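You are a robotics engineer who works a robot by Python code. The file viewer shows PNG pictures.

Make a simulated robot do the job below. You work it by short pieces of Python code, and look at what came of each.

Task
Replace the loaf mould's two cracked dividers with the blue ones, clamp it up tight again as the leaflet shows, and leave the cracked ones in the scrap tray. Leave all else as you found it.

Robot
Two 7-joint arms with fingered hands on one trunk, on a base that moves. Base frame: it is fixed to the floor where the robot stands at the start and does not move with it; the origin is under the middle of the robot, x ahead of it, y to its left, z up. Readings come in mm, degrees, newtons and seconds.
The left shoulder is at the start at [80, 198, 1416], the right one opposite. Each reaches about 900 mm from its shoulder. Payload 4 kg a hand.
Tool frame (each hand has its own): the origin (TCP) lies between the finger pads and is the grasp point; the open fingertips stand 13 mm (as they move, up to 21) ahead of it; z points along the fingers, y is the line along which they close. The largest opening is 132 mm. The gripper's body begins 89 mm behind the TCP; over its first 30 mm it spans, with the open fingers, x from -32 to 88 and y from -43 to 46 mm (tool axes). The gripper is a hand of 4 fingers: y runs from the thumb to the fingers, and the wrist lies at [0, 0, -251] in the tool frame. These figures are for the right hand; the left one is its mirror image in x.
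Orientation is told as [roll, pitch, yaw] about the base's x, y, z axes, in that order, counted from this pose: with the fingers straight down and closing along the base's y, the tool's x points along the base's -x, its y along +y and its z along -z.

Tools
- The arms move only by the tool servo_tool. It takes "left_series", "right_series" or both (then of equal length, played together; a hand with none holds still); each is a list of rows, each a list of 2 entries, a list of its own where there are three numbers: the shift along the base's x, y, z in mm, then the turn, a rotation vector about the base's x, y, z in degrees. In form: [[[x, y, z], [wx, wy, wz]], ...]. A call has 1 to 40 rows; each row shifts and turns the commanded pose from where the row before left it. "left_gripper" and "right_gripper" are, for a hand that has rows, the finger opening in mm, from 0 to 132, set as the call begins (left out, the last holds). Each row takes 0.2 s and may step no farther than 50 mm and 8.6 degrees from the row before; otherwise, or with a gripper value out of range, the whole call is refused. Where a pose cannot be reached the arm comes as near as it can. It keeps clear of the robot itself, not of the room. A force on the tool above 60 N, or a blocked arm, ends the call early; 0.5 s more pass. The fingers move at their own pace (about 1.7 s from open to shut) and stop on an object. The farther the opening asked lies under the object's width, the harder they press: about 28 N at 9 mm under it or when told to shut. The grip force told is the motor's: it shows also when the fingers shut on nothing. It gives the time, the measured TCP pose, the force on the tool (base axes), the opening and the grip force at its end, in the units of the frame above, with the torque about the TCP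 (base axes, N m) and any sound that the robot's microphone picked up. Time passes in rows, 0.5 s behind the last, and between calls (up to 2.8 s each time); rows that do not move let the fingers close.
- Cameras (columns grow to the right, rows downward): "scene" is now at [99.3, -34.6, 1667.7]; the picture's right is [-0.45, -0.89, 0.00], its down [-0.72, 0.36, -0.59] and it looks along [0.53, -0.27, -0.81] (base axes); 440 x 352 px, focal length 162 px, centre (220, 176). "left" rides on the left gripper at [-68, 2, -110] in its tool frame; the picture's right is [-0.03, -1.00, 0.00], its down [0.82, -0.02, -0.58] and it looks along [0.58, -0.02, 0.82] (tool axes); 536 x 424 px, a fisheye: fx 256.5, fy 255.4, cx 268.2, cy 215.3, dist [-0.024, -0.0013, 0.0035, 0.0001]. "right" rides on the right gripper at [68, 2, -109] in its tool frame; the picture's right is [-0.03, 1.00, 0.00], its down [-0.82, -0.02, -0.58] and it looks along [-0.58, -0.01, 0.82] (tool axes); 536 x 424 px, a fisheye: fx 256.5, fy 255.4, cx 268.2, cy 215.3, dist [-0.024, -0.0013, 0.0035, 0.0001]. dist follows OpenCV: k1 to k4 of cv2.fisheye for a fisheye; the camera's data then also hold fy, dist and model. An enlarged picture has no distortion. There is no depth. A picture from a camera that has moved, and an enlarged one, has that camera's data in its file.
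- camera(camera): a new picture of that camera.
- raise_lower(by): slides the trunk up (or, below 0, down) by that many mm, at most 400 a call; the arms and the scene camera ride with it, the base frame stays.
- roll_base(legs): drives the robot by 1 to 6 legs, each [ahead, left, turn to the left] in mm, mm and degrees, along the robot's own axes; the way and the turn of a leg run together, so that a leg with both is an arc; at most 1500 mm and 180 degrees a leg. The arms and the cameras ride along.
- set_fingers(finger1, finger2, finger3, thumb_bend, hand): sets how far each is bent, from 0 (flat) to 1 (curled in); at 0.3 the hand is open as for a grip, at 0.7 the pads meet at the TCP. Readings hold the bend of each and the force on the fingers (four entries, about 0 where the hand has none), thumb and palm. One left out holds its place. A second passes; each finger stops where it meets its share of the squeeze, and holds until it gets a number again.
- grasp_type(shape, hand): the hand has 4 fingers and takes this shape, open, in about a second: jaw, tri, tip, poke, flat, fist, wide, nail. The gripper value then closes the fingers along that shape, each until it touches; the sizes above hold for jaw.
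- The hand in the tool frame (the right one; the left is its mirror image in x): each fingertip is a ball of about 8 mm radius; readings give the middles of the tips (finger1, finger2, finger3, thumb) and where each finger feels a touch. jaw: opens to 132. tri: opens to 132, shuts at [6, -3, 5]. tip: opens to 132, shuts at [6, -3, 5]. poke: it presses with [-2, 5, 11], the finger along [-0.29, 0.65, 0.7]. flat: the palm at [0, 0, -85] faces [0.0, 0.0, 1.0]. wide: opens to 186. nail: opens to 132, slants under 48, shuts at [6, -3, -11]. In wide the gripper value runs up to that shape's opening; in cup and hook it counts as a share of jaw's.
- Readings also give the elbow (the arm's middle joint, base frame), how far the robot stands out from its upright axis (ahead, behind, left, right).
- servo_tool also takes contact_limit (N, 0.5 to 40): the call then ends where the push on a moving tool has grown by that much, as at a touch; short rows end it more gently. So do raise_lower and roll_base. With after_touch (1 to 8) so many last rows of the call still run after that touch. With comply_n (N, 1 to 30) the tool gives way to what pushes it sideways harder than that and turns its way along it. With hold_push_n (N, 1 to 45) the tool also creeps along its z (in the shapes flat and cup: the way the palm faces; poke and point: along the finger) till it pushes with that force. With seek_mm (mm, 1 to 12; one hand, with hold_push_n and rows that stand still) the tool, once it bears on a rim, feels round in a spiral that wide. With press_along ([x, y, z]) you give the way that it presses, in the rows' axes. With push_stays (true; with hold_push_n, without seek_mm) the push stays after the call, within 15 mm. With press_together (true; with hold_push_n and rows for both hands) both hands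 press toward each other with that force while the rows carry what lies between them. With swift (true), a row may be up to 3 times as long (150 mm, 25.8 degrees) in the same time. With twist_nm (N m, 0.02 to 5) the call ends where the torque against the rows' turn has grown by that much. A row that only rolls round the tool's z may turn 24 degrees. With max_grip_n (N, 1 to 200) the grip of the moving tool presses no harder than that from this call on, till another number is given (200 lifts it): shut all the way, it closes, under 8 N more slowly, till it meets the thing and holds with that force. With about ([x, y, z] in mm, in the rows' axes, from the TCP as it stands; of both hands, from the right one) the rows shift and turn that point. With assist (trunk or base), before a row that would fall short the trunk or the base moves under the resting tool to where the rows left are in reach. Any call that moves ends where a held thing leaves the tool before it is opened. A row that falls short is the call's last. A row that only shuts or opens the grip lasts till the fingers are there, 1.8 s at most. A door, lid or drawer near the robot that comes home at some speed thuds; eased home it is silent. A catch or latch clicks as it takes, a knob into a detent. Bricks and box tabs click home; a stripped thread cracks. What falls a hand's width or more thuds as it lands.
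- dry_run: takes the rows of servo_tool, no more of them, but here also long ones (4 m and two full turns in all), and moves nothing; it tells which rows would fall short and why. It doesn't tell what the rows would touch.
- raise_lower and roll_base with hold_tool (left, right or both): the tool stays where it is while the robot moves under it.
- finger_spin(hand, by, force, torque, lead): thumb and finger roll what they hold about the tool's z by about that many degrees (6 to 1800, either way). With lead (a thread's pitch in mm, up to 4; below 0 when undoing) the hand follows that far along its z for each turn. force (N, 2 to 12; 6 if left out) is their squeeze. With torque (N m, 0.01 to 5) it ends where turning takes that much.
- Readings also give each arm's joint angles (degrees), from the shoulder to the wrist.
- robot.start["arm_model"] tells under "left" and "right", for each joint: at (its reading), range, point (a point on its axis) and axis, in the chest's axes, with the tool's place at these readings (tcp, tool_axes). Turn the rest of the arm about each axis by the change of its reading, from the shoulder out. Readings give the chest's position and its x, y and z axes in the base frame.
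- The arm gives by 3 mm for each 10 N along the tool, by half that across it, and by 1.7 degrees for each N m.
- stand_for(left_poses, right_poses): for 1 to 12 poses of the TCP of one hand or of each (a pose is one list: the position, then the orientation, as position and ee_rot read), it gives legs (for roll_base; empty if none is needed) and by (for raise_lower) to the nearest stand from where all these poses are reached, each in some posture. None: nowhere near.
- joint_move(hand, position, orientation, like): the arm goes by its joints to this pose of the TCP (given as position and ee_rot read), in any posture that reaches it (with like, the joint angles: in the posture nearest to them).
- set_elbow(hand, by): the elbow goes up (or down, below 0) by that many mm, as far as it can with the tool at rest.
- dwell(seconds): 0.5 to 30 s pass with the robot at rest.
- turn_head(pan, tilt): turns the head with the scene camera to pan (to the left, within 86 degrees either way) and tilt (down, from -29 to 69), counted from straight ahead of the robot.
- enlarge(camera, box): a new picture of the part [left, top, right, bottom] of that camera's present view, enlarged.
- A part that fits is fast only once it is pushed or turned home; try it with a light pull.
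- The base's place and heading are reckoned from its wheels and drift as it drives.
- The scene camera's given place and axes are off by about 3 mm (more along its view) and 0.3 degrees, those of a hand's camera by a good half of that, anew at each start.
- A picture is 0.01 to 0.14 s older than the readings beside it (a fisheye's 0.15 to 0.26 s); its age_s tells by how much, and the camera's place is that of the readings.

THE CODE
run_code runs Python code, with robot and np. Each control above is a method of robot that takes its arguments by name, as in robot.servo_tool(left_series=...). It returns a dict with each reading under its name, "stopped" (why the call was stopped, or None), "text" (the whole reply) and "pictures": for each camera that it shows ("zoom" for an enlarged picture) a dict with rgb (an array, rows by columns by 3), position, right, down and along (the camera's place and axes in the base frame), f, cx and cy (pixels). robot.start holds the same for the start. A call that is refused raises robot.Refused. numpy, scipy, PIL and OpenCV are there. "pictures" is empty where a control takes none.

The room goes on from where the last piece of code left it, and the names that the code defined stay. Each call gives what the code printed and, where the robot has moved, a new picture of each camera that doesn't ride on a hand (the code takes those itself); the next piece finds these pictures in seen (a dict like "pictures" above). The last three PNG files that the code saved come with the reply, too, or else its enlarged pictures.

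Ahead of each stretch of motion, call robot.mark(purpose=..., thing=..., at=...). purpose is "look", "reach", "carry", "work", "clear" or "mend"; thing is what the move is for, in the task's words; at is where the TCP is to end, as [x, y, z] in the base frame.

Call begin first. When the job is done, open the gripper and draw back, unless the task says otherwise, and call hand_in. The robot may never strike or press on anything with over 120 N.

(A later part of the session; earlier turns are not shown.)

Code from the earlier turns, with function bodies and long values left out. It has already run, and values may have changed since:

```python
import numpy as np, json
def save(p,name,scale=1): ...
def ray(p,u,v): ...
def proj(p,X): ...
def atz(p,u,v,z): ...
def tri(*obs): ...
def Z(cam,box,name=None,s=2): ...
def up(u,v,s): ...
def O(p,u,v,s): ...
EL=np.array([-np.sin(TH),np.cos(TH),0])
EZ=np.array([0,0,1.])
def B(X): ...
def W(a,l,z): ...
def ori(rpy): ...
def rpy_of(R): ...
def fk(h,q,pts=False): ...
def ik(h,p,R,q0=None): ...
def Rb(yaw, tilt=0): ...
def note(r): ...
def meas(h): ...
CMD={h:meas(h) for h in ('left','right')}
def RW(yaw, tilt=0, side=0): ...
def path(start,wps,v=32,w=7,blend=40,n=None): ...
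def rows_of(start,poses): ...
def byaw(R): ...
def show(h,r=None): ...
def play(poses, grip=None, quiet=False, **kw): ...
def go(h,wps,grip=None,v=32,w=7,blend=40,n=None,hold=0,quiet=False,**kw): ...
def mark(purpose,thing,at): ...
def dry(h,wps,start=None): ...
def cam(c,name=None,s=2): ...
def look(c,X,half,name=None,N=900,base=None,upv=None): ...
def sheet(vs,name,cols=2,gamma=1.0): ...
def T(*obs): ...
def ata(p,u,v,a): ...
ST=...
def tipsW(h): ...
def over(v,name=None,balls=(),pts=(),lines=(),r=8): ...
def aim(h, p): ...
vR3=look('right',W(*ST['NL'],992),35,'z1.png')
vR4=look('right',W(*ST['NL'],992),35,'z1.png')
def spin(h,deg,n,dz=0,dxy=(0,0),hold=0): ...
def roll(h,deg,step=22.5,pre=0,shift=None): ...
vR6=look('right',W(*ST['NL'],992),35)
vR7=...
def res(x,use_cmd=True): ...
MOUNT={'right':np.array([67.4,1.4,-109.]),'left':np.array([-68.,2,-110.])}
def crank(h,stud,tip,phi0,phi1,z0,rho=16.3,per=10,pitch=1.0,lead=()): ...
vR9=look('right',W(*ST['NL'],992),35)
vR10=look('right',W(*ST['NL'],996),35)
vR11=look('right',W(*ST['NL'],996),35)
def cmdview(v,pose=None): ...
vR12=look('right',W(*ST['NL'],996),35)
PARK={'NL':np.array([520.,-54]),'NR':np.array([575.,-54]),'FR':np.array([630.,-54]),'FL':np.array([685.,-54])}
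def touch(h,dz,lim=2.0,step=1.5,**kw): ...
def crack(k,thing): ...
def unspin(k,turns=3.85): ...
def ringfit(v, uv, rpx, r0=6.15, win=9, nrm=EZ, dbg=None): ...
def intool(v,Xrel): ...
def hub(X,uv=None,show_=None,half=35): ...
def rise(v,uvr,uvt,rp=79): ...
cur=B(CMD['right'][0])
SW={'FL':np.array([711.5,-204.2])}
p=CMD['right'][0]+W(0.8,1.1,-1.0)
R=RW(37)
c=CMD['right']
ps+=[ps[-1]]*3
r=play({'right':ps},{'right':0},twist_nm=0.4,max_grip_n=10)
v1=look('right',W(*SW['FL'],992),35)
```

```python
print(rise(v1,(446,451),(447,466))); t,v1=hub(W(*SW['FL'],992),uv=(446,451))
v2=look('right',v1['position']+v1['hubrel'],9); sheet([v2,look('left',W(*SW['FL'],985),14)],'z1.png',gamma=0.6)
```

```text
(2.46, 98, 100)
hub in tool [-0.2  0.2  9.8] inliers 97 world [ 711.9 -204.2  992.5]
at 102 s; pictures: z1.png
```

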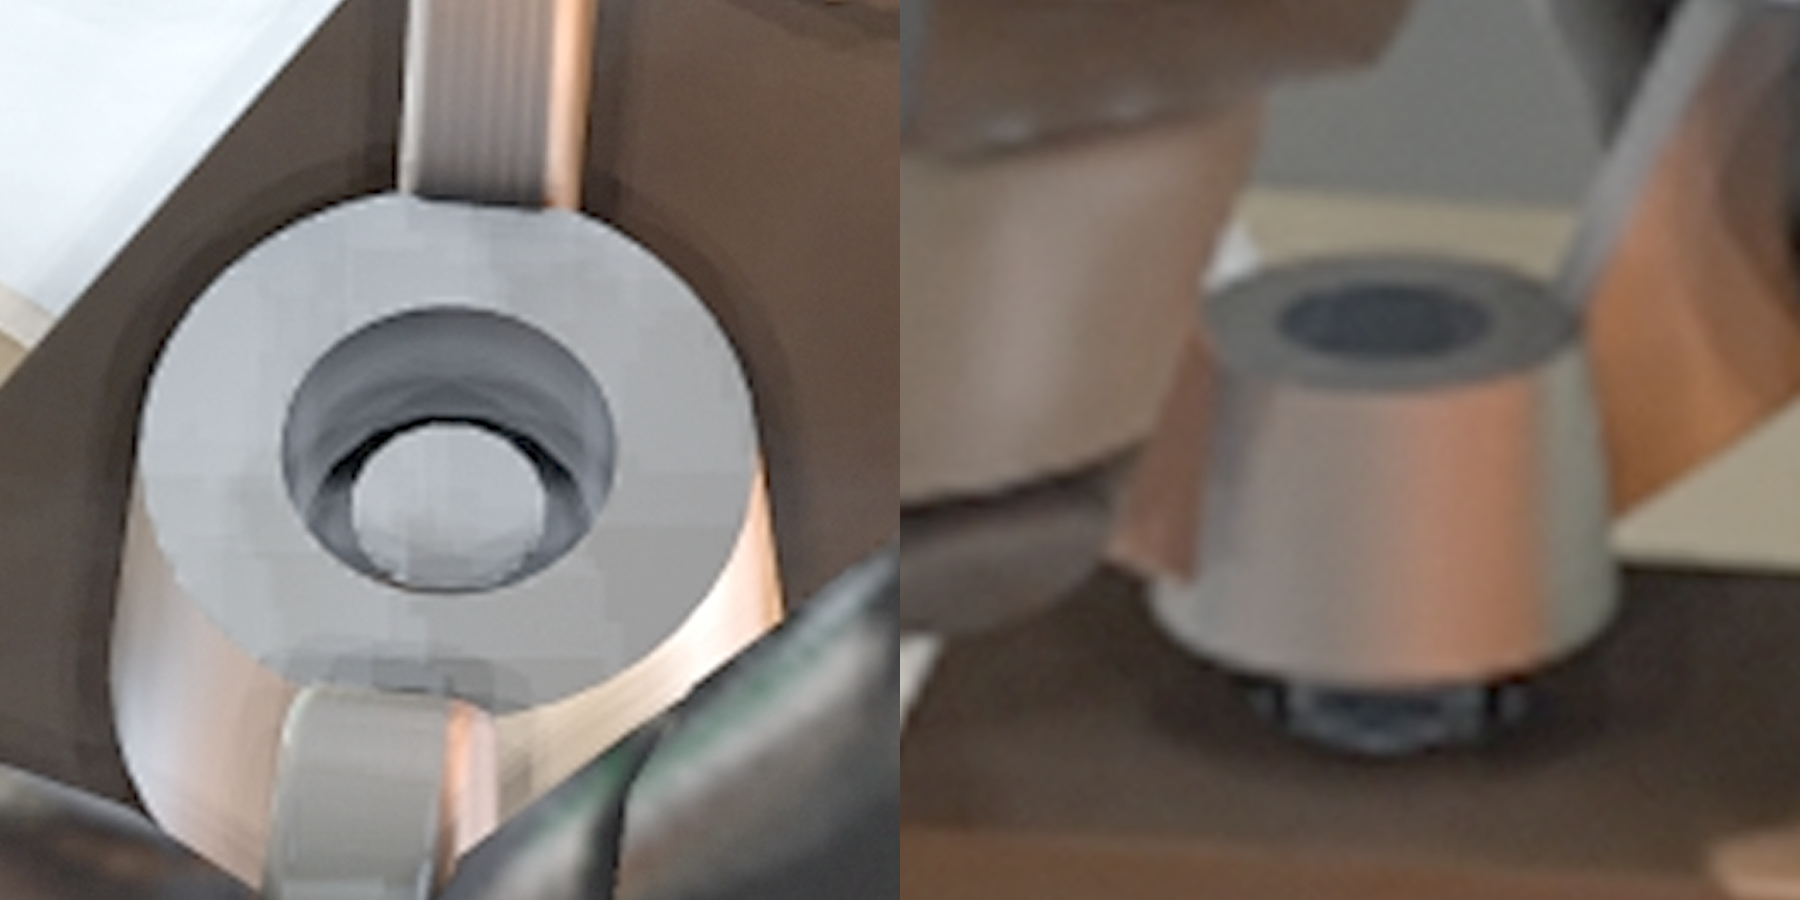

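```python
def stroke(back=184,fwd=180,lift=1.8,down=-1.0,grip=10,dxy=(0,0)):
    ps=roll('right',-back,24,shift=(0,0,down))
    play({'right':ps},{'right':30},quiet=True)
    c=CMD['right']; ps=[c]*3+roll('right',fwd/2,22.5); CMD['right']=ps[-1]; ps+=roll('right',fwd/2,22.5,shift=(dxy[0],dxy[1],lift)); ps+=[ps[-1]]*3; CMD['right']=c
    r=play({'right':ps},{'right':0},twist_nm=0.4,max_grip_n=grip); print('mean',B(r['right_mean force']),r['right_joint angles'][6]); return r
r=stroke(dxy=(0.6,0.5))
v1=look('right',W(*SW['FL'],993),35); sheet([v1,look('left',W(*SW['FL'],992),35)],'z1.png',gamma=0.7)
```

```text
right: t=110.8 B=[ 712.7 -203.4 1006.7] rpy=[  -0.4   -0.2 -147.3] d=[-1.5  1.2  4.4] F=[ 0.8  0.9 -0.8] M=[-0.03, -0.01, -0.02] w=0.3 g=9.7 ff=[8.4, 8.9, 9.5, 0.1, 8.3, 0.0]
mean [-0.  -0.2  0.2] -149.3
at 111 s; pictures: scene, z1.png
```

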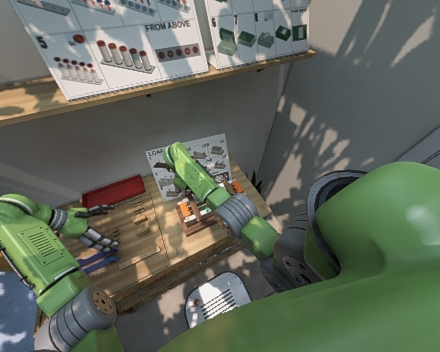

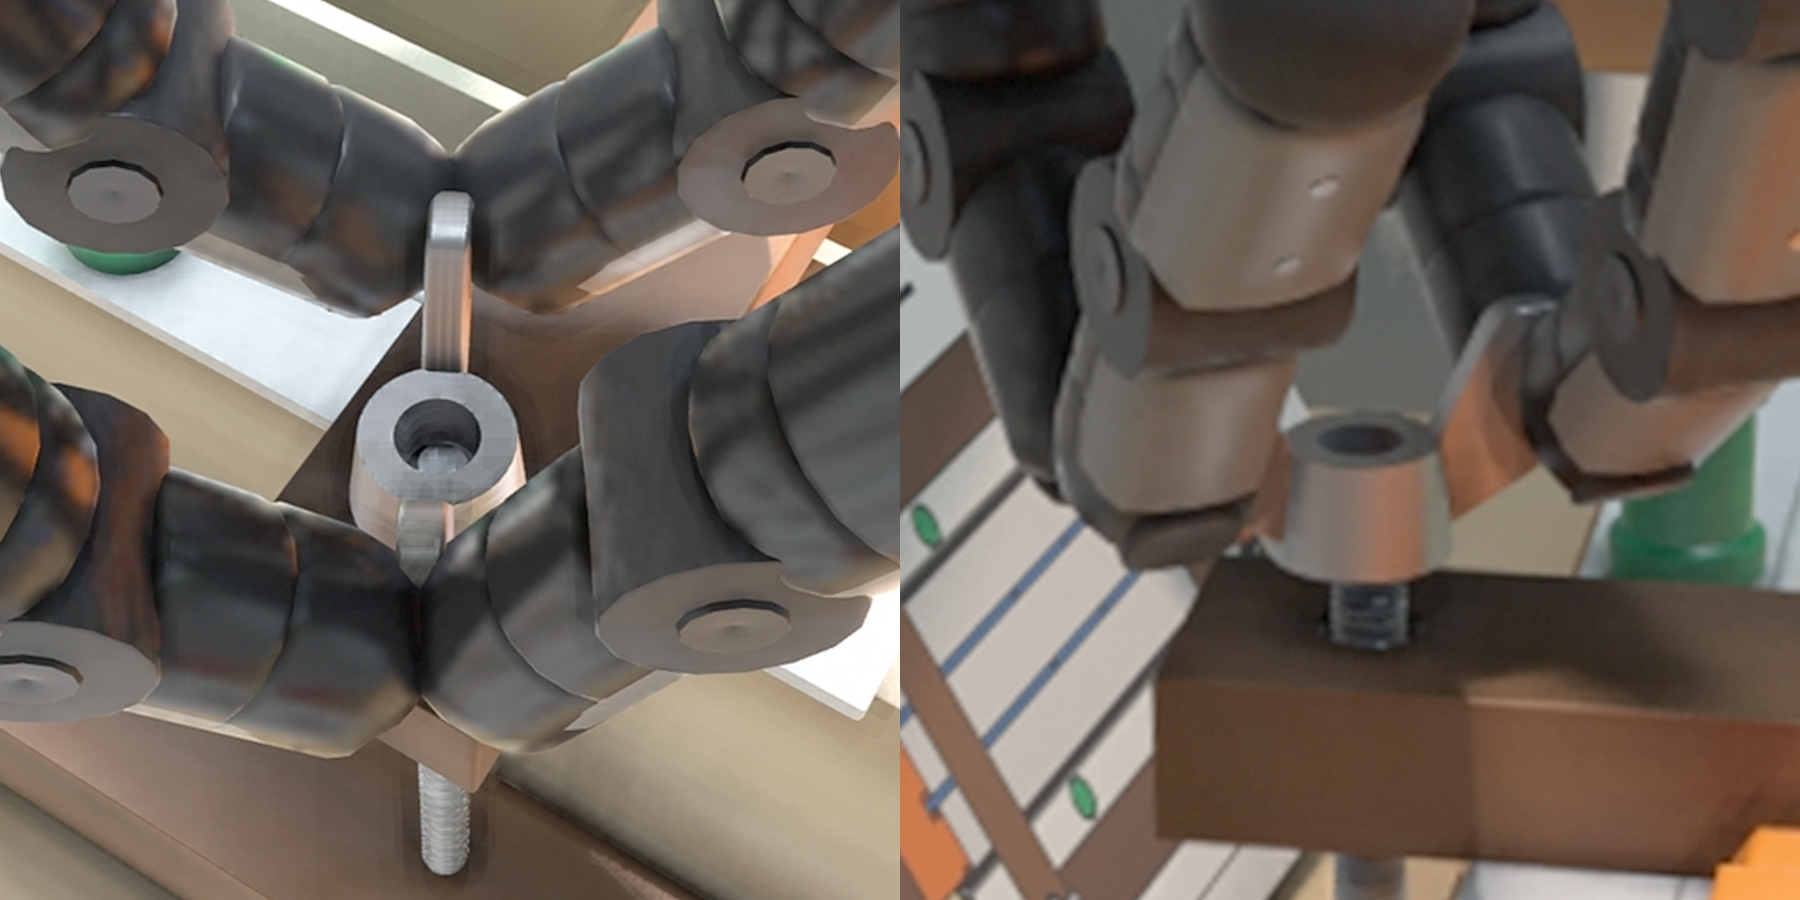

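```python
def park(k,thing,yaw,via_yaw=None):
    p,R=CMD['right']; b=B(p); P=PARK[k]
    mark('carry',thing,W(*P,869))
    p1=p+EZ*8
    mid=(W(P[0]+0.15*(b[0]-P[0]),P[1]-18,1024),RW(yaw if via_yaw is None else via_yaw))
    ps=path((p,R),[(p1,R)],n=2)+path((p1,R),[(W(b[0],b[1],1030),R),mid,(W(*P,960),RW(yaw)),(W(*P,874),RW(yaw))],v=34,w=8,blend=30)
    d=robot.dry_run(right_series=rows_of(CMD['right'],ps))['text']
    assert d.startswith('every'),d
    r=play({'right':ps},quiet=True)
    r=touch('right',-12,lim=2.0,step=2)
    return r
r=park('FL','far left wing nut',180); print(r['right_fingertips'])
v1=look('right',W(*PARK['FL'],858),35); sheet([v1],'z1.png',cols=1,gamma=0.7)
```

```text
right: t=115.8 B=[682.9 -53.  869.1] rpy=[  0.2  -0.3 179.6] d=[0. 0. 0.] F=[-0.4 -0.7 -0.6] M=[0.01, 0.0, 0.0] w=0.3 g=9.7 ff=[8.8, 9.5, 10.1, 0.1, 8.2, 0.0] STOP:stopped in row 6 (right hand): the force on the tool changed by as much as was asked; the commanded pose now lies on the row's line, as far along as the tool got
[[17.8, 8.8, 4.2], [-17.7, 6.3, 4.8], [-17.9, -7.1, 5.2], [20.0, -3.6, 4.7]]
at 116 s; pictures: scene, z1.png
```

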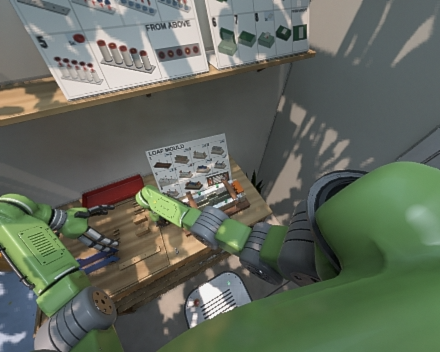

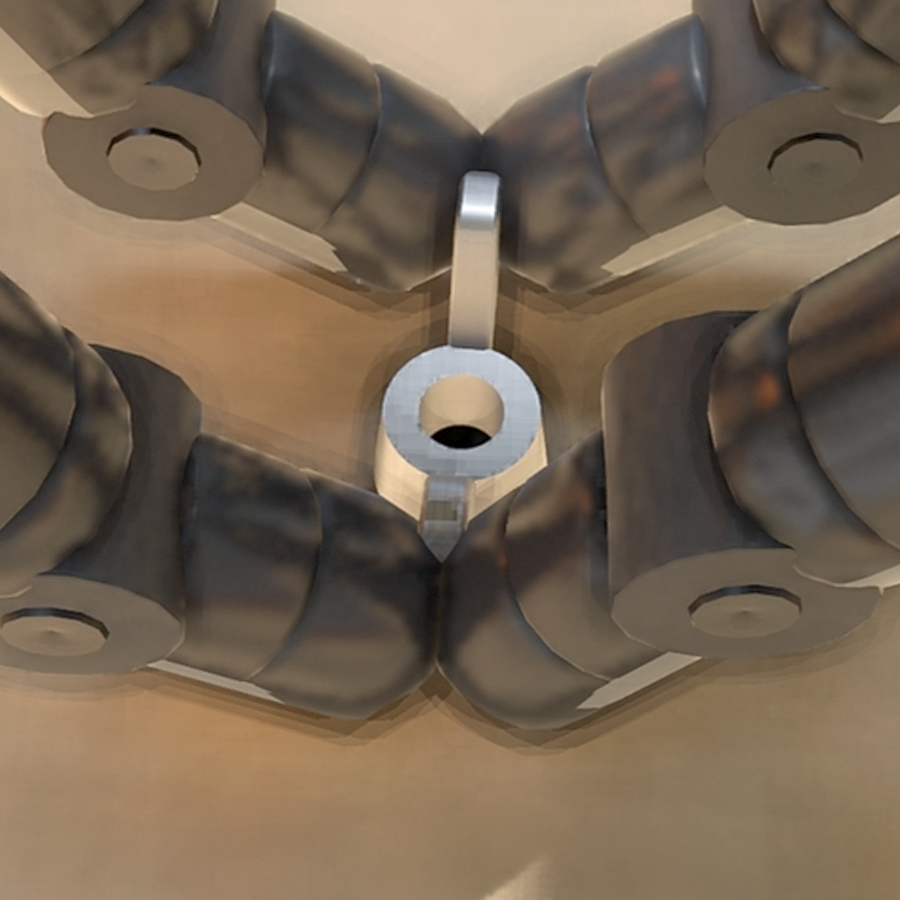

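```python
Xs=[B(v['position']+ringfit(v,uv,79)[0]) for v,uv in ((vR3,(436,490)),(vR4,(451,481)),(vR7,(415,477)),(vR11,(483,519)),(vR12,(467,490)),(vR6,(465,450)),(vR9,(453,483)),(vR10,(469,489)))]
print(np.array(Xs)); SW['NL']=np.median(np.array(Xs),0)[:2]; print(SW)
b=B(CMD['right'][0]); CMD['right']=(W(b[0]-1.5,b[1]+1.3,869.1),CMD['right'][1])
PK={}
mark('clear','far left wing nut',W(*PARK['FL'],869))
r=play({'right':[(CMD['right'][0]-EZ*0.6,CMD['right'][1])]*2},{'right':30})
t,v1=hub(W(683,-53,859),uv=(450,432)); PK['FL']=B(v1['position']+v1['hubrel'])
BL=(SW['NL']+SW['FL'])/2; dd=SW['FL']-SW['NL']; YB=np.degrees(np.arctan2(dd[1],dd[0])); print(BL,YB)
mark('reach','left clamp bar',W(*BL,982))
p=CMD['right'][0]
r=go('right',[(p+EZ*40,None),(p+W(0,-4,145),None),(W(BL[0]+6,BL[1]+25,1022),RW(180+YB)),(W(*BL,1003),RW(180+YB))],v=34,blend=35,hold=1)
v2=look('right',W(*BL,980),90,N=1000); v3=look('left',W(*BL,985),90,N=1000); sheet([v2,v3],'z2.png'); sheet([v1['ov']],'z1.png',cols=1)
```

```text
[[ 576.5 -201.3  989.5]
 [ 575.3 -202.4  988.9]
 [ 578.1 -203.2  988.4]
 [ 575.3 -201.   990.9]
 [ 576.6 -202.8  992.5]
 [ 576.5 -202.2  989.9]
 [ 576.8 -202.6  990.5]
 [ 575.3 -202.5  995. ]]
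{'FL': array([ 711.5, -204.2]), 'NL': array([ 576.5, -202.5])}
right: t=117.6 B=[682.1 -53.8 869.9] rpy=[  0.2  -0.2 179.6] d=[-1.4 -1.1  1.4] F=[-0.5 -0.6  0.7] M=[0.01, -0.02, -0.03] w=31.7 g=0.1 ff=[0.0, 0.1, 0.0, 0.0, 0.0, 0.0]
hub in tool [ 0.6  0.6 11.4] inliers 101 world [682.  -52.1 858.8]
[ 644.  -203.3] -0.7373018565892704
right: t=120.9 B=[ 644.5 -204.5 1002.7] rpy=[ -0.2   0.1 179.1] d=[ 0.5 -1.1 -0.3] F=[-1.1  0.4 -0.4] M=[0.02, -0.02, -0.01] w=31.7 g=0.0 ff=[0.0, 0.0, 0.0, 0.0, 0.0, 0.0]
at 121 s; pictures: scene, z2.png, z1.png
```

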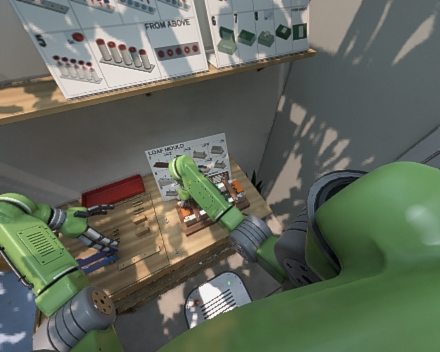

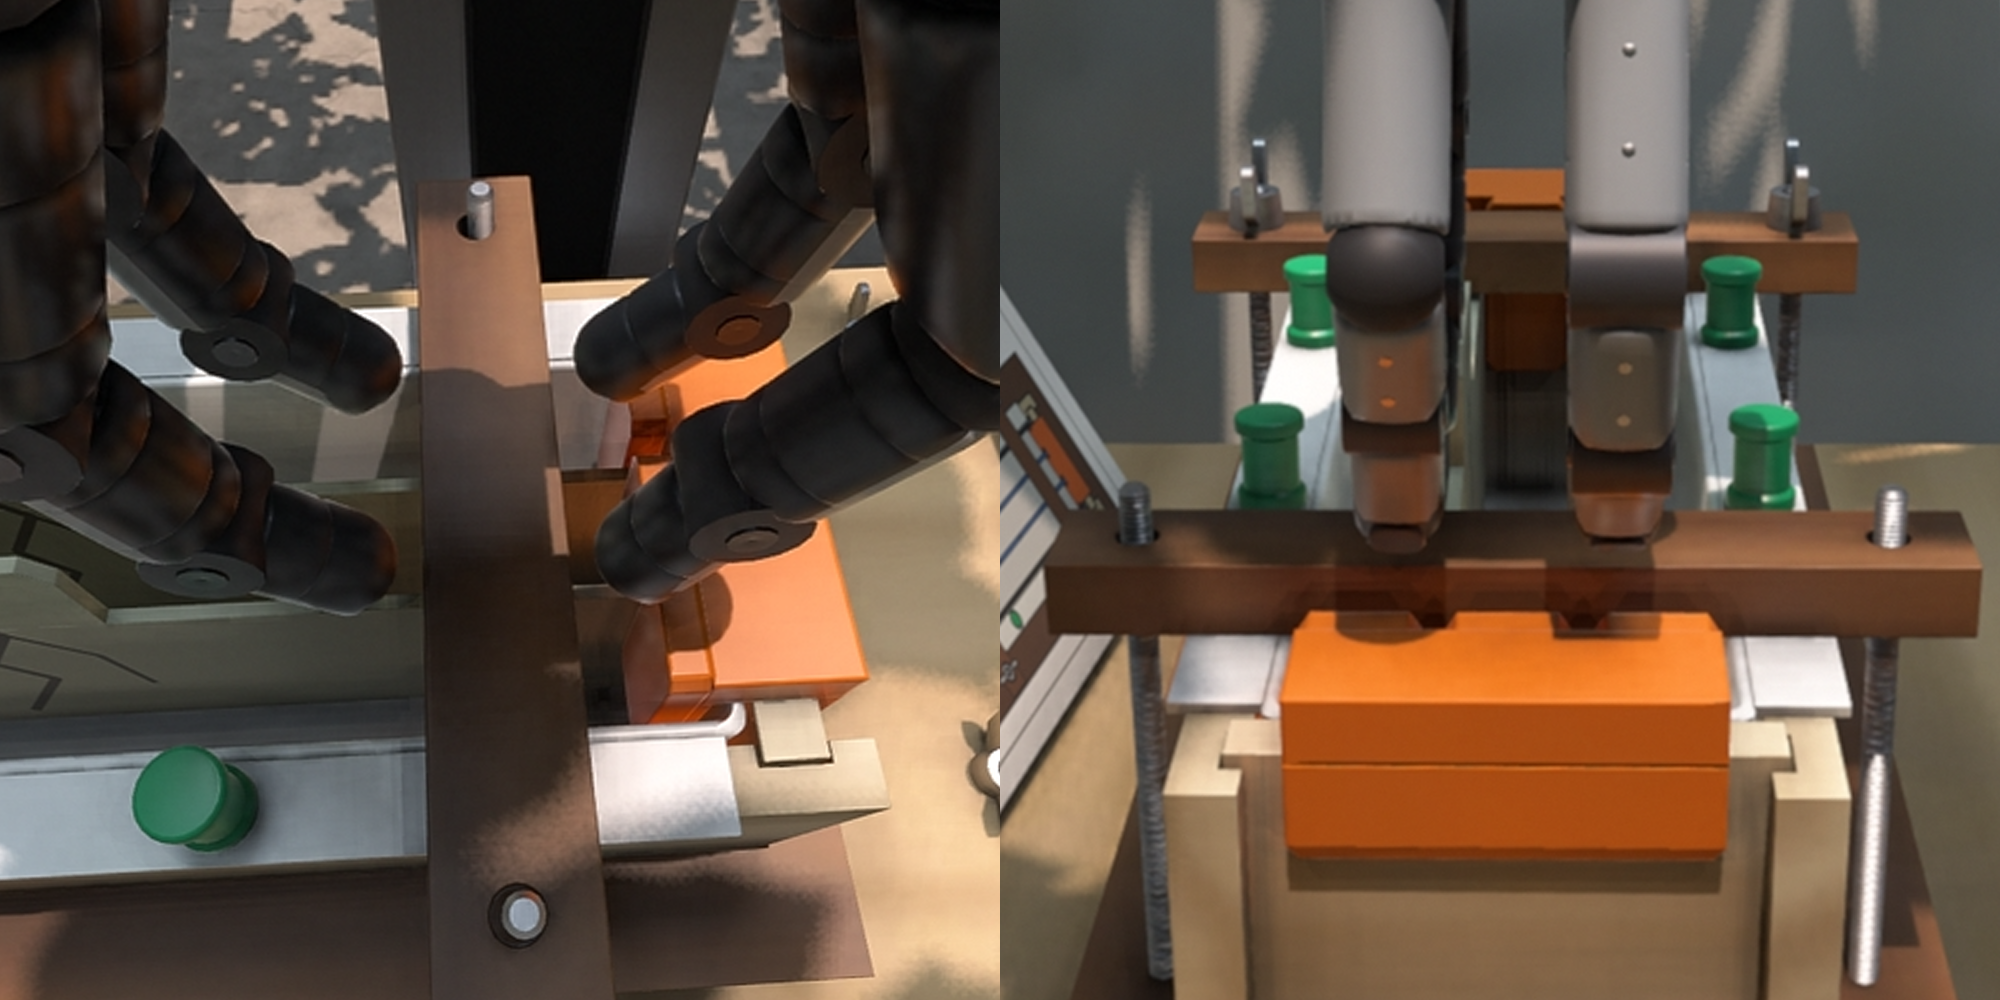

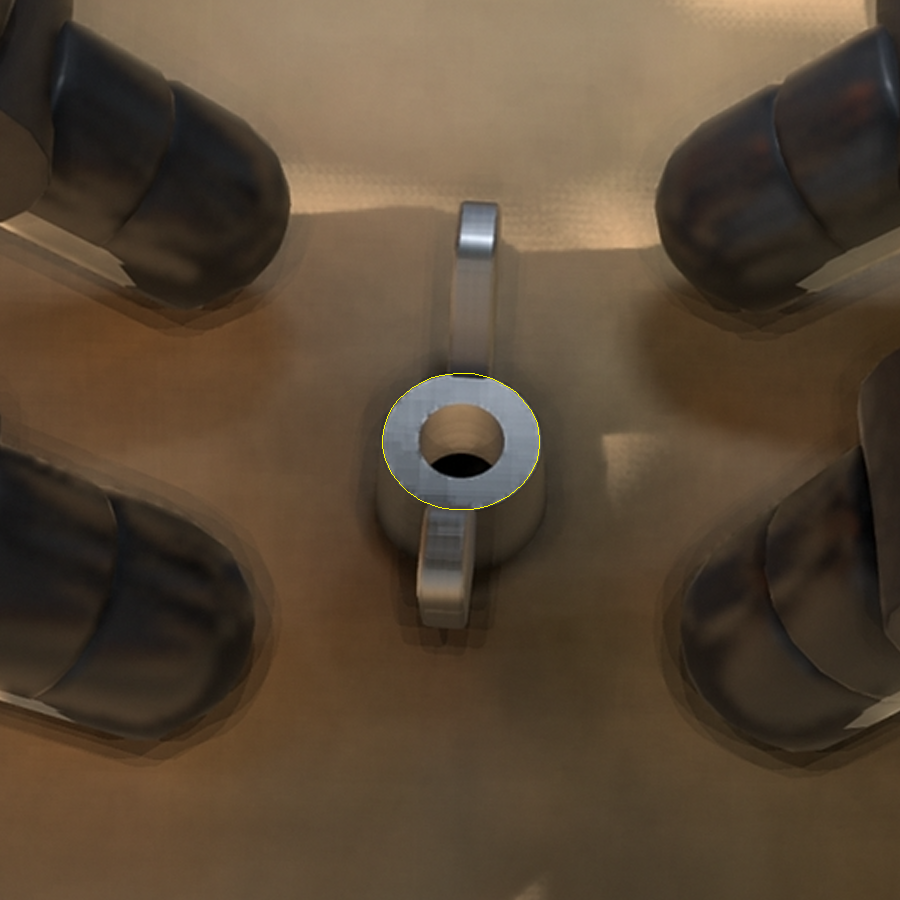

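```python
print('comb outer far top',T((v2,868,679),(v3,280,703)))
print('tooth far top',T((v2,668,679),(v3,309,612)))
print('bar near left top',T((v2,529,176),(v3,982,570)),'near right top',T((v2,418,180),(v3,961,513)))
print('stud NL',T((v2,480,187),(v3,891,489)),'stud FL',T((v2,522,913),(v3,134,485)))
for nm,uv in (('barL edge',(608,980)),('barR edge',(430,980)),('barL edge',(529,176)),('barR edge',(418,180)),('tooth',(668,679)),('hole F',(518,916)),('hole N',(476,226))): print(nm,B(atz(v2,*uv,979.5)))
v4=look('right',W(650,-175,972),30); sheet([v4],'z1.png',cols=1,gamma=0.7)
```

```text
comb outer far top (array([ 678.9, -143.5,  974.6]), [0.3, 0.3])
tooth far top (array([ 676.8, -177.1,  974.8]), [0.2, 0.2])
bar near left top (array([ 558.8, -190.9,  976.9]), [0.1, 0.1]) near right top (array([ 558.4, -216.5,  976.9]), [0.1, 0.1])
stud NL (array([ 573.8, -202.8,  987.6]), [0.1, 0.1]) stud FL (array([ 710.3, -204.7,  987. ]), [0.3, 0.3])
barL edge [ 719.6 -193.2  979.5]
barR edge [ 718.  -217.9  979.5]
barL edge [ 561.9 -191.2  979.5]
barR edge [ 561.5 -216.3  979.5]
tooth [ 678.2 -178.2  979.5]
hole F [ 710.9 -205.1  979.5]
hole N [ 576.5 -204.   979.5]
at 121 s; pictures: z1.png
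```

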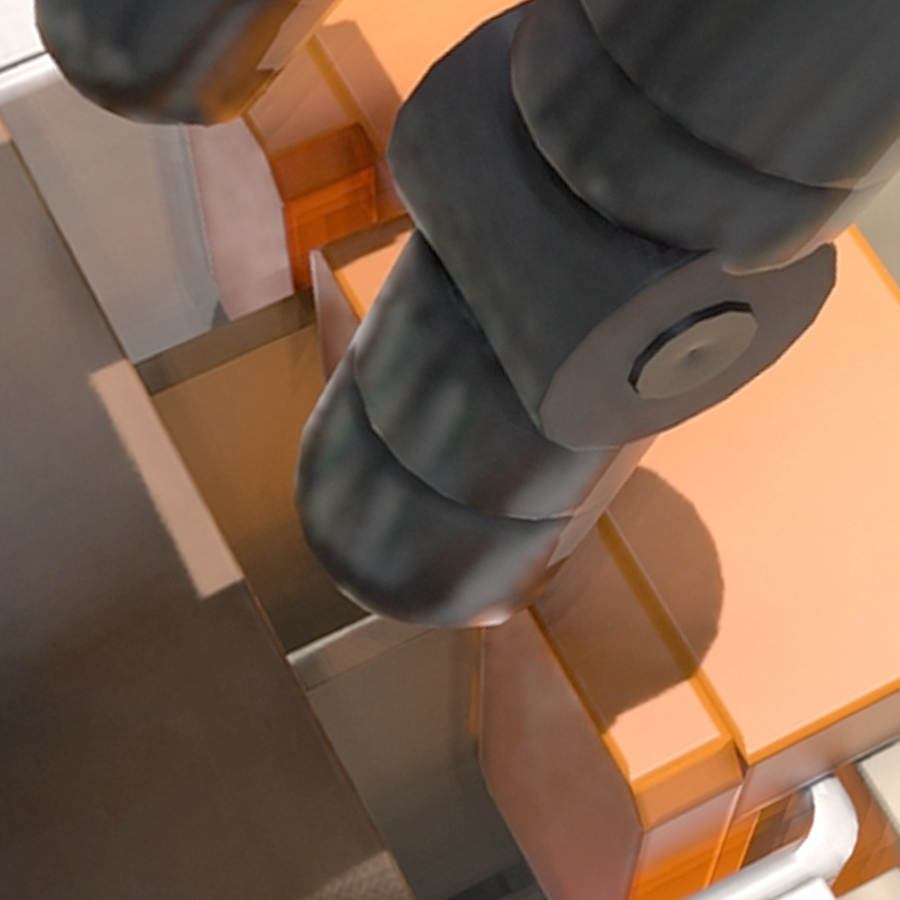

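```python
BLc=np.array([644.0,-204.4])
mark('reach','left clamp bar',W(*BLc,975))
r=go('right',[(W(*BLc,1014),RW(165)),(W(*BLc,1010),RW(90+YB))],grip=132,w=8.3)
r=note(robot.grasp_type(shape='wide',hand='right')); show('right',r); print(r['right_fingertips'],r['right_bend'])
v3=look('left',W(*BL,1000),125,N=1000); R9=cam('right','r.png'); sheet([v3],'z1.png',cols=1)
```

```text
right: t=124.0 B=[ 643.7 -205.9 1011.8] rpy=[ 0.1  0.2 88.9] d=[-0.3 -1.5  1.8] F=[0.2 0.1 0. ] M=[-0.0, -0.02, 0.01] w=131.8 g=0.2 ff=[0.0, 0.1, 0.1, 0.0, 0.0, 0.1]
right: t=124.9 B=[ 643.3 -205.8 1011.6] rpy=[ 0.1  0.2 89. ] d=[-0.7 -1.4  1.6] F=[1.4 0.7 0. ] M=[-0.02, 0.0, -0.02] w=185.3 g=0.0 ff=[0.1, 0.0, 0.0, 0.0, 0.0, 0.0]
[[17.9, 101.9, -12.4], [-18.0, 100.0, -12.5], [-17.9, -102.9, -12.1], [18.1, -101.0, -14.0]] [0.02, 0.04, 0.02, 0.0]
at 125 s; pictures: scene, r.png, z1.png
```

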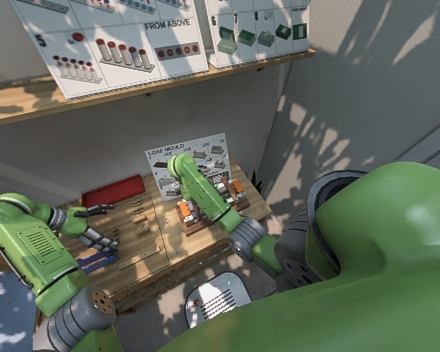

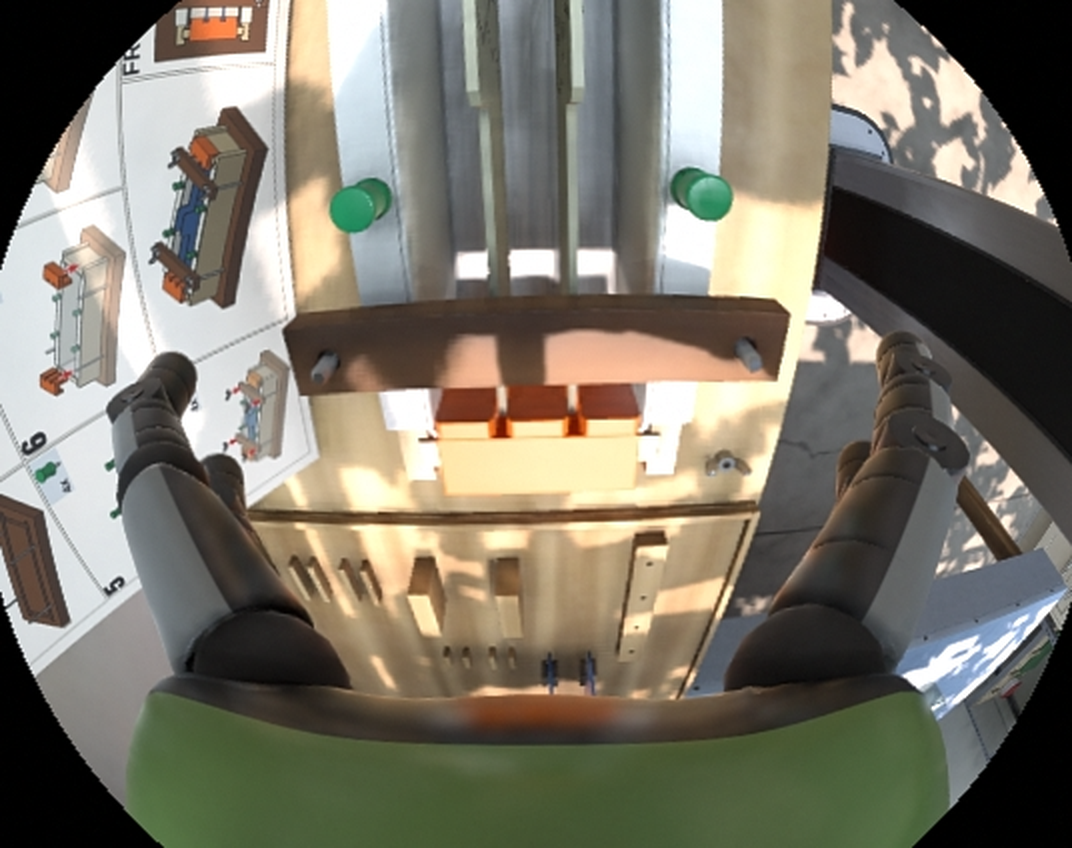

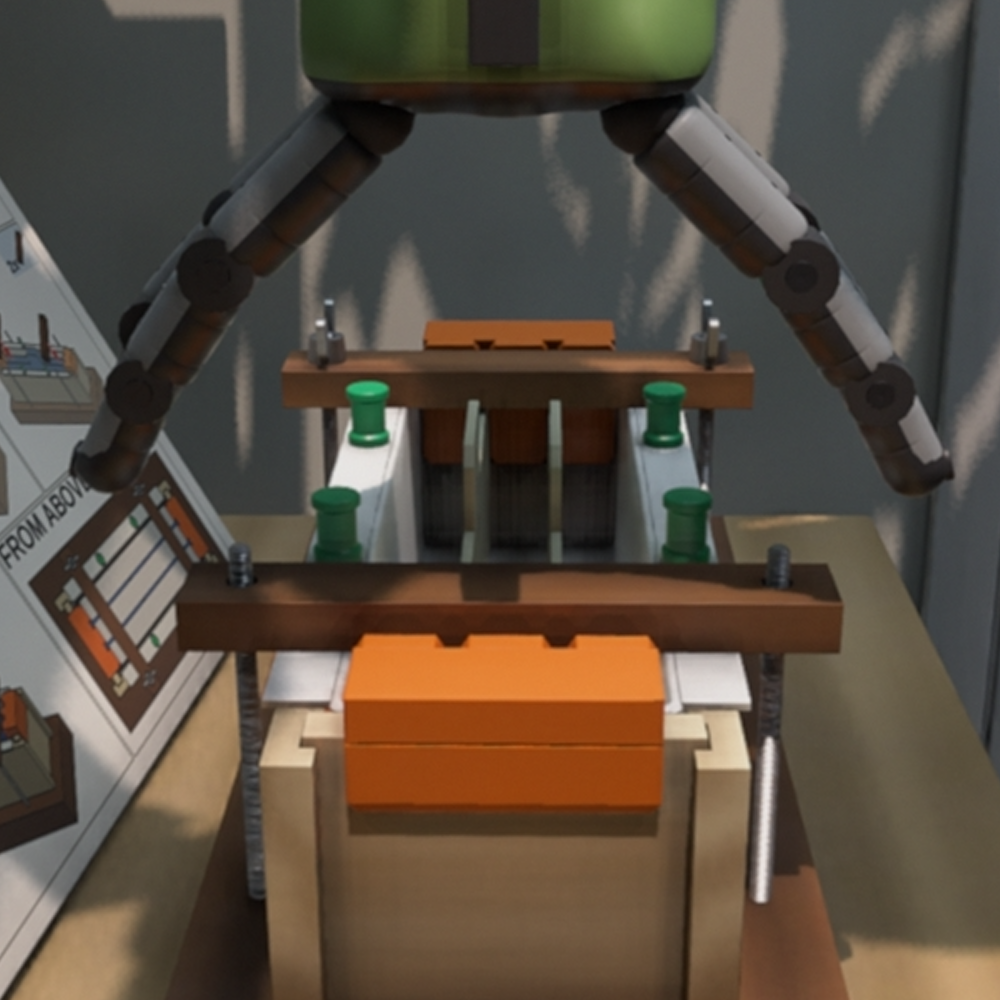

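```python
e1=look('right',W(568,-204,980),25,N=700,upv=EL); e2=look('right',W(720,-205,980),25,N=700,upv=EL); sheet([e1,e2],'z1.png',gamma=0.7)
```

```text
at 125 s; pictures: z1.png
```

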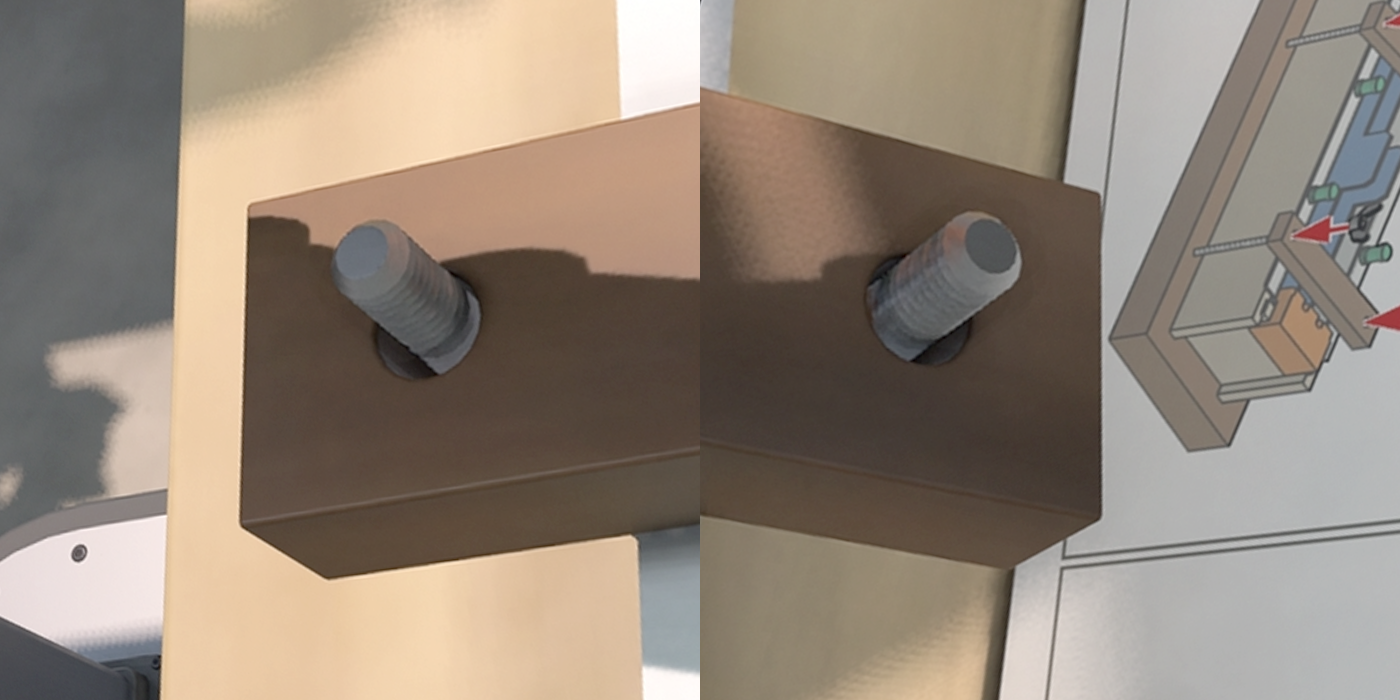

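```python
C=[B(atz(v,*uv,979.3)) for v,uv in ((e1,(248,206)),(e1,(241,523)),(e2,(401,194)),(e2,(401,518)))]; print(np.array(C))
print(B(atz(e1,361,251,990)),B(atz(e2,290,246,990)),B(atz(e1,428,322,979.3)),B(atz(e2,218,310,979.3)))
c=np.mean(C,0); ax=(C[2]+C[3]-C[0]-C[1])/2; print(c,np.linalg.norm(ax),np.degrees(np.arctan2(ax[1],ax[0])))
BLc=c[:2]; YB=np.degrees(np.arctan2(ax[1],ax[0]))
r=go('right',[(W(BLc[0]+0.3,BLc[1]+1.0,974),RW(90+YB+0.2))],grip=172,v=14,hold=2); print(r['right_fingertips'])
e3=look('right',W(565,-204,976),28,N=700,upv=EL); e4=look('right',W(723,-205,976),28,N=700,upv=EL); e6=look('left',W(565,-204,976),28,N=700); e5=look('left',W(723,-205,976),28,N=700);sheet([e3,e4,e6,e5],'z1.png',gamma=0.7)
```

```text
[[ 559.1 -190.2  979.3]
 [ 559.  -215.5  979.3]
 [ 724.8 -191.2  979.3]
 [ 724.6 -216.7  979.3]]
[ 573.9 -201.8  990. ] [ 709.7 -203.3  990. ] [ 573.9 -202.7  979.3] [ 709.8 -203.9  979.3]
[ 641.9 -203.4  979.3] 165.68063378709135 -0.38303203323548335
right: t=126.2 B=[ 641.9 -202.4  977.2] rpy=[ 0.  -0.4 89.5] d=[-0.3 -0.1  3.2] F=[ 0.1  1.  -0.3] M=[-0.02, 0.02, -0.01] w=170.9 g=0.0 ff=[0.0, 0.1, 0.1, 0.0, 0.0, 0.1]
[[18.1, 92.8, -7.0], [-18.0, 92.9, -7.1], [-18.1, -93.2, -7.6], [19.1, -93.8, -8.5]]
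at 126 s; pictures: scene, z1.png
```

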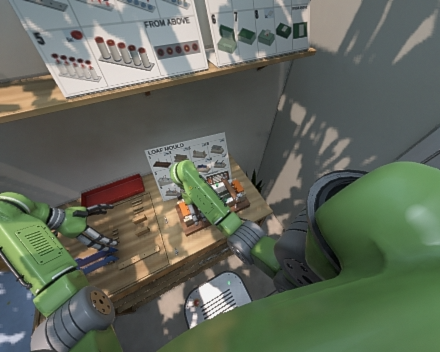

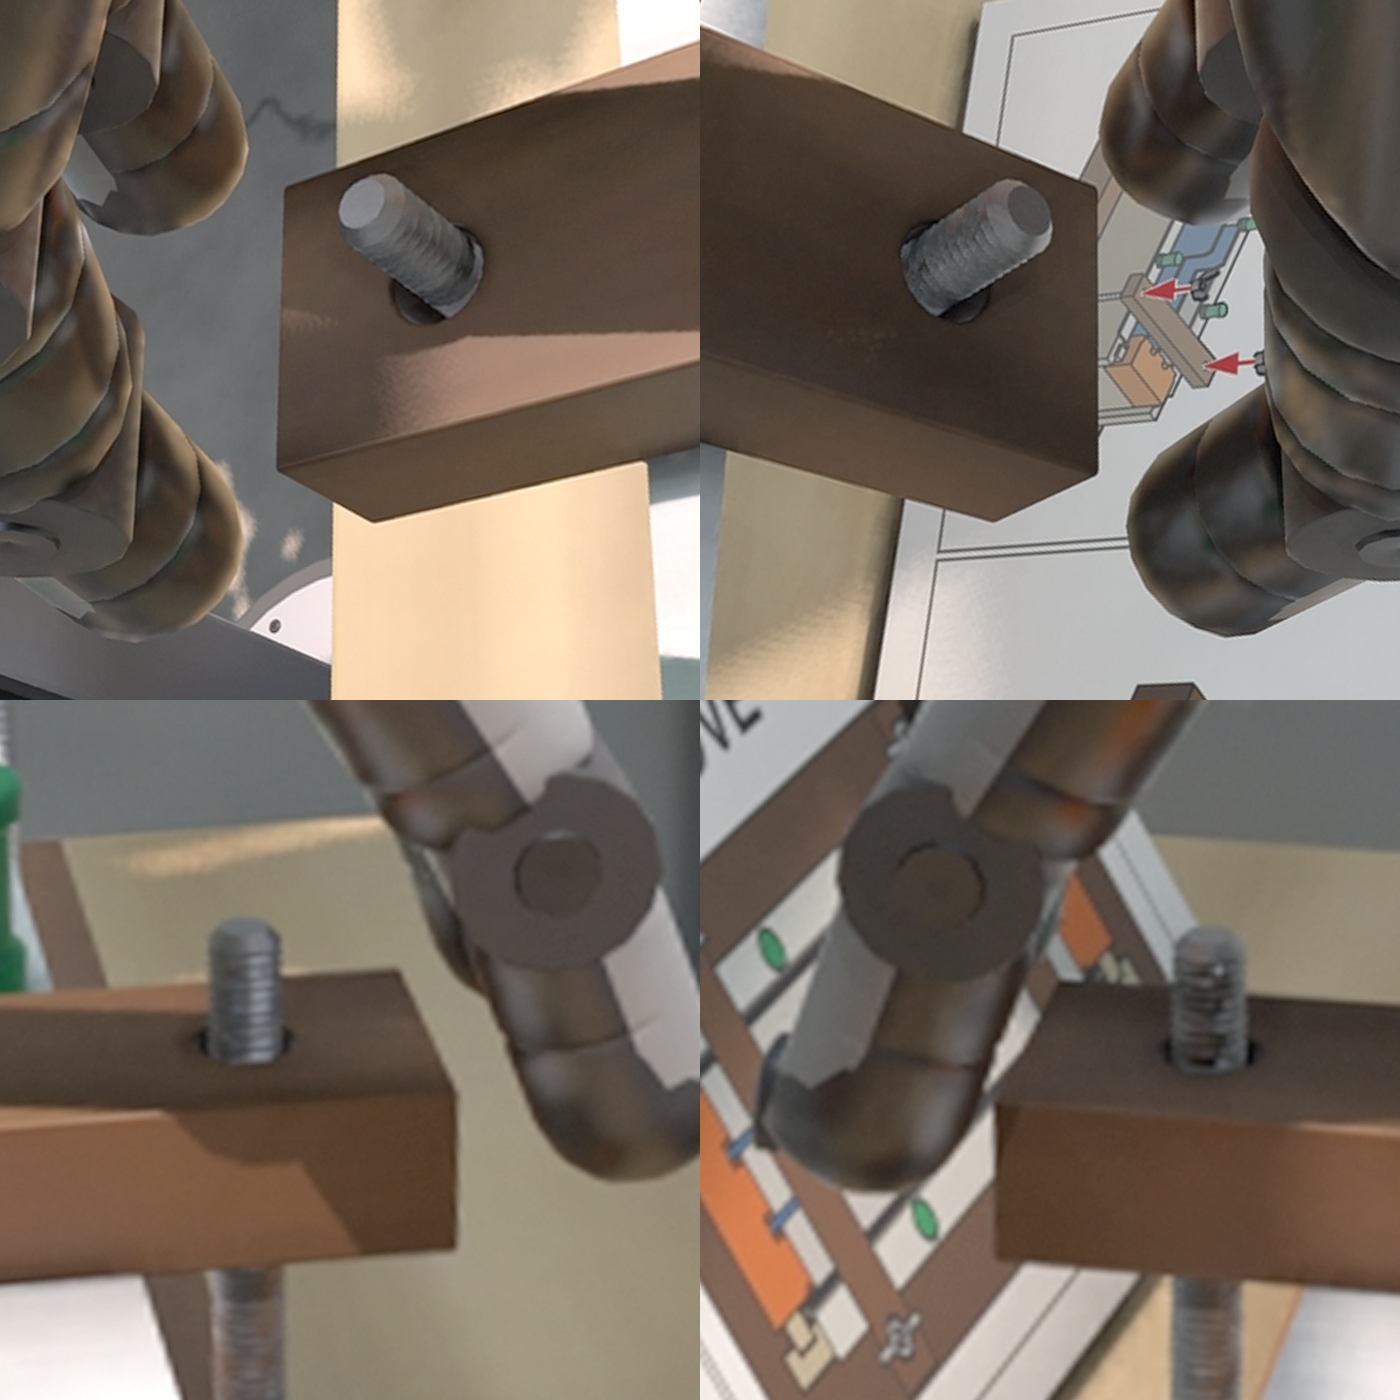

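```python
p=CMD['right'][0]+W(0,-0.7,-2.2); R=CMD['right'][1]
r=play({'right':[(p,R)]*4},{'right':155},max_grip_n=10); print(r['right_fingertips'],r.get('right_touch'),B(r['right_mean force']))
e3=look('right',W(565,-204,976),28,N=700,upv=EL); e4=look('right',W(723,-205,976),28,N=700,upv=EL); e6=look('left',W(565,-204,976),28,N=700); e5=look('left',W(723,-205,976),28,N=700);sheet([e3,e4,e6,e5],'z1.png',gamma=0.7)
```

```text
right: t=127.5 B=[ 639.3 -204.4  974.5] rpy=[ 0.2 -0.3 89.6] d=[-2.8 -1.3  2.7] F=[-2.7  0.1  4.4] M=[-0.01, 0.17, 0.07] w=146.0 g=5.5 ff=[6.5, 3.6, 4.3, 0.1, 3.7, 0.0]
[[17.8, 82.0, -0.9], [-17.8, 73.0, 3.3], [-18.4, -74.9, 2.5], [20.0, -78.9, 0.6]] [[14.6, 77.7, -4.0], [-11.8, 72.4, -1.1], [-12.4, -75.5, -2.0], [14.1, -79.6, -4.4]] [-0.2 -0.   1.8]
at 127 s; pictures: scene, z1.png
```

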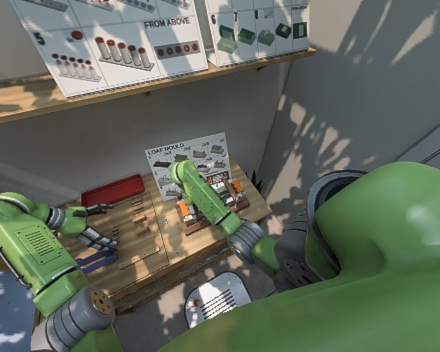

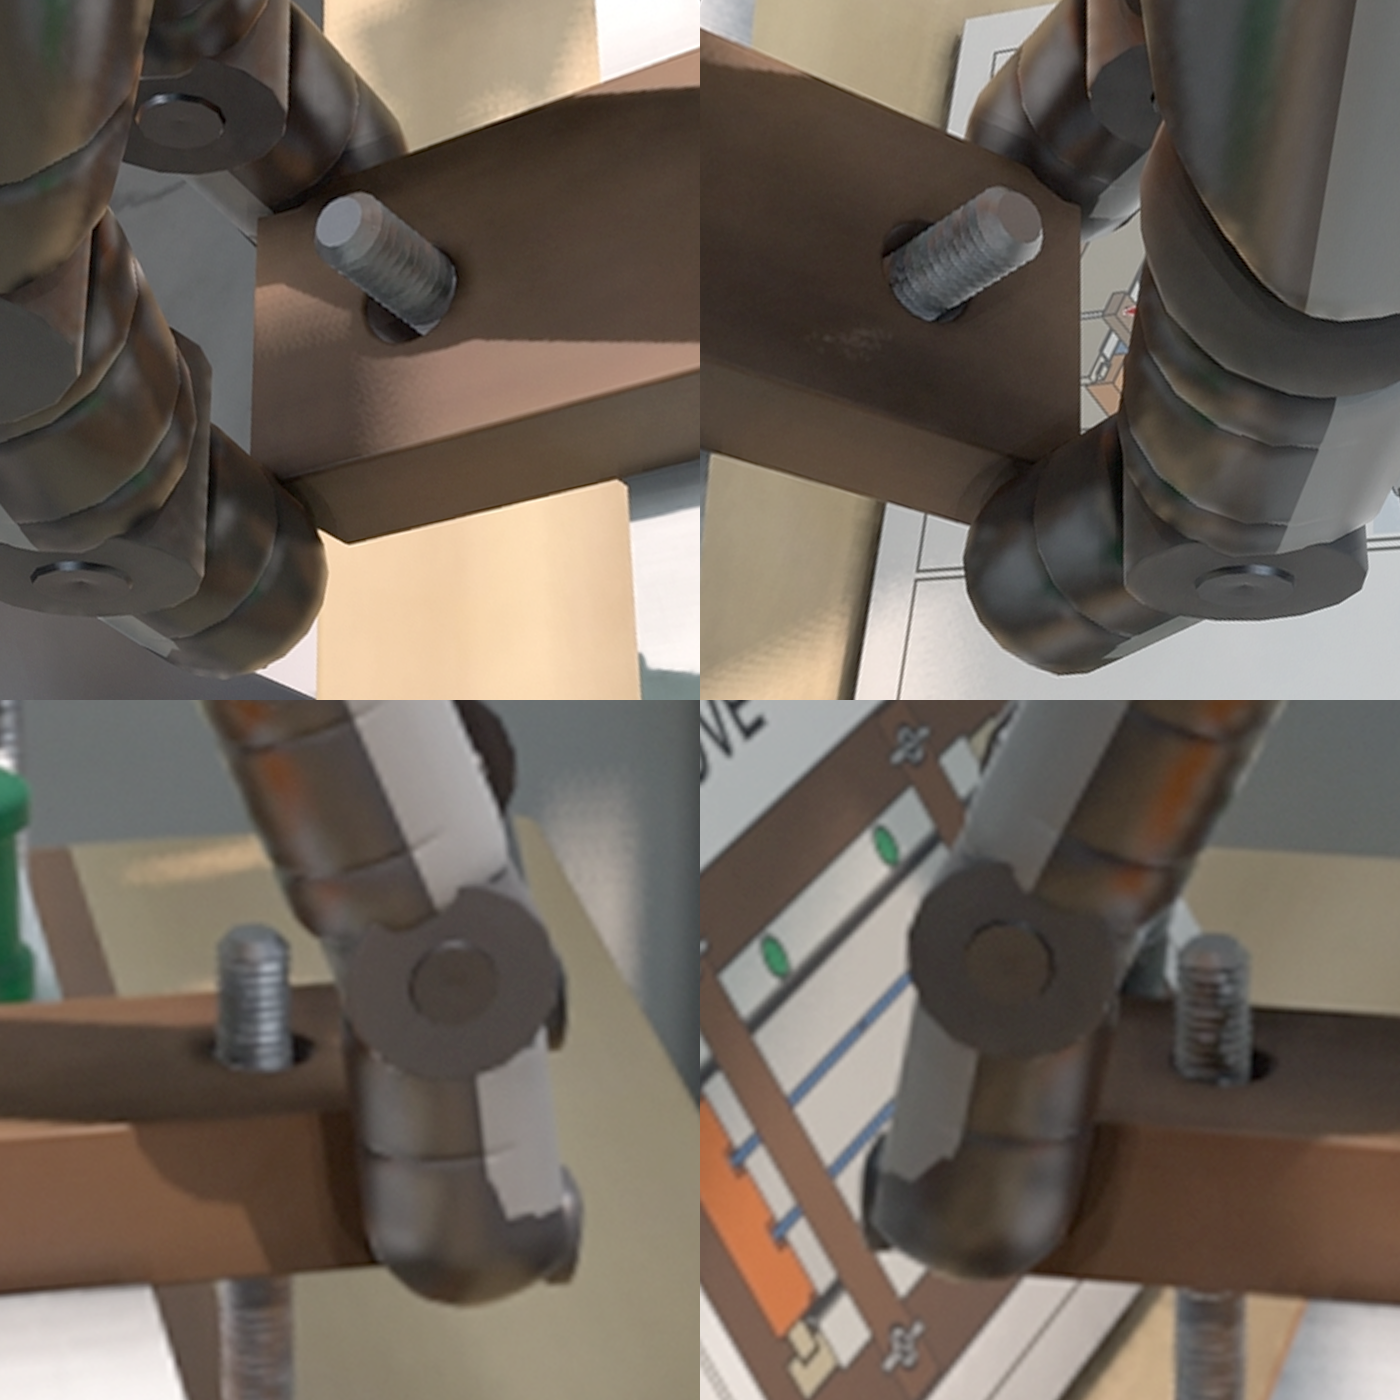

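```python
mark('carry','left clamp bar',W(502,-260,846))
p=CMD['right'][0]
r=go('right',[(p+W(0.6,0,32),None)],v=6,contact_limit=8,hold=1); print(r['right_fingertips'],r.get('right_touch'))
v3=look('left',W(*BL,1000),105,N=1000); sheet([v3],'z1.png',cols=1,gamma=0.7)
```

```text
right: t=129.7 B=[ 641.  -204.1 1005.1] rpy=[-0.2 -0.  89.6] d=[-1.8 -1.1  1.3] F=[-1.5 -0.8  0.4] M=[0.01, 0.04, 0.01] w=150.6 g=0.4 ff=[0.1, 0.1, 1.5, 0.1, 1.5, 0.0]
[[17.5, 84.8, -1.4], [-18.3, 83.8, -1.3], [-18.0, -82.7, -1.1], [19.0, -83.7, -1.3]] [None, None, [-12.1, -83.5, -1.0], [14.0, -83.8, -0.4]]
at 130 s; pictures: scene, z1.png
```

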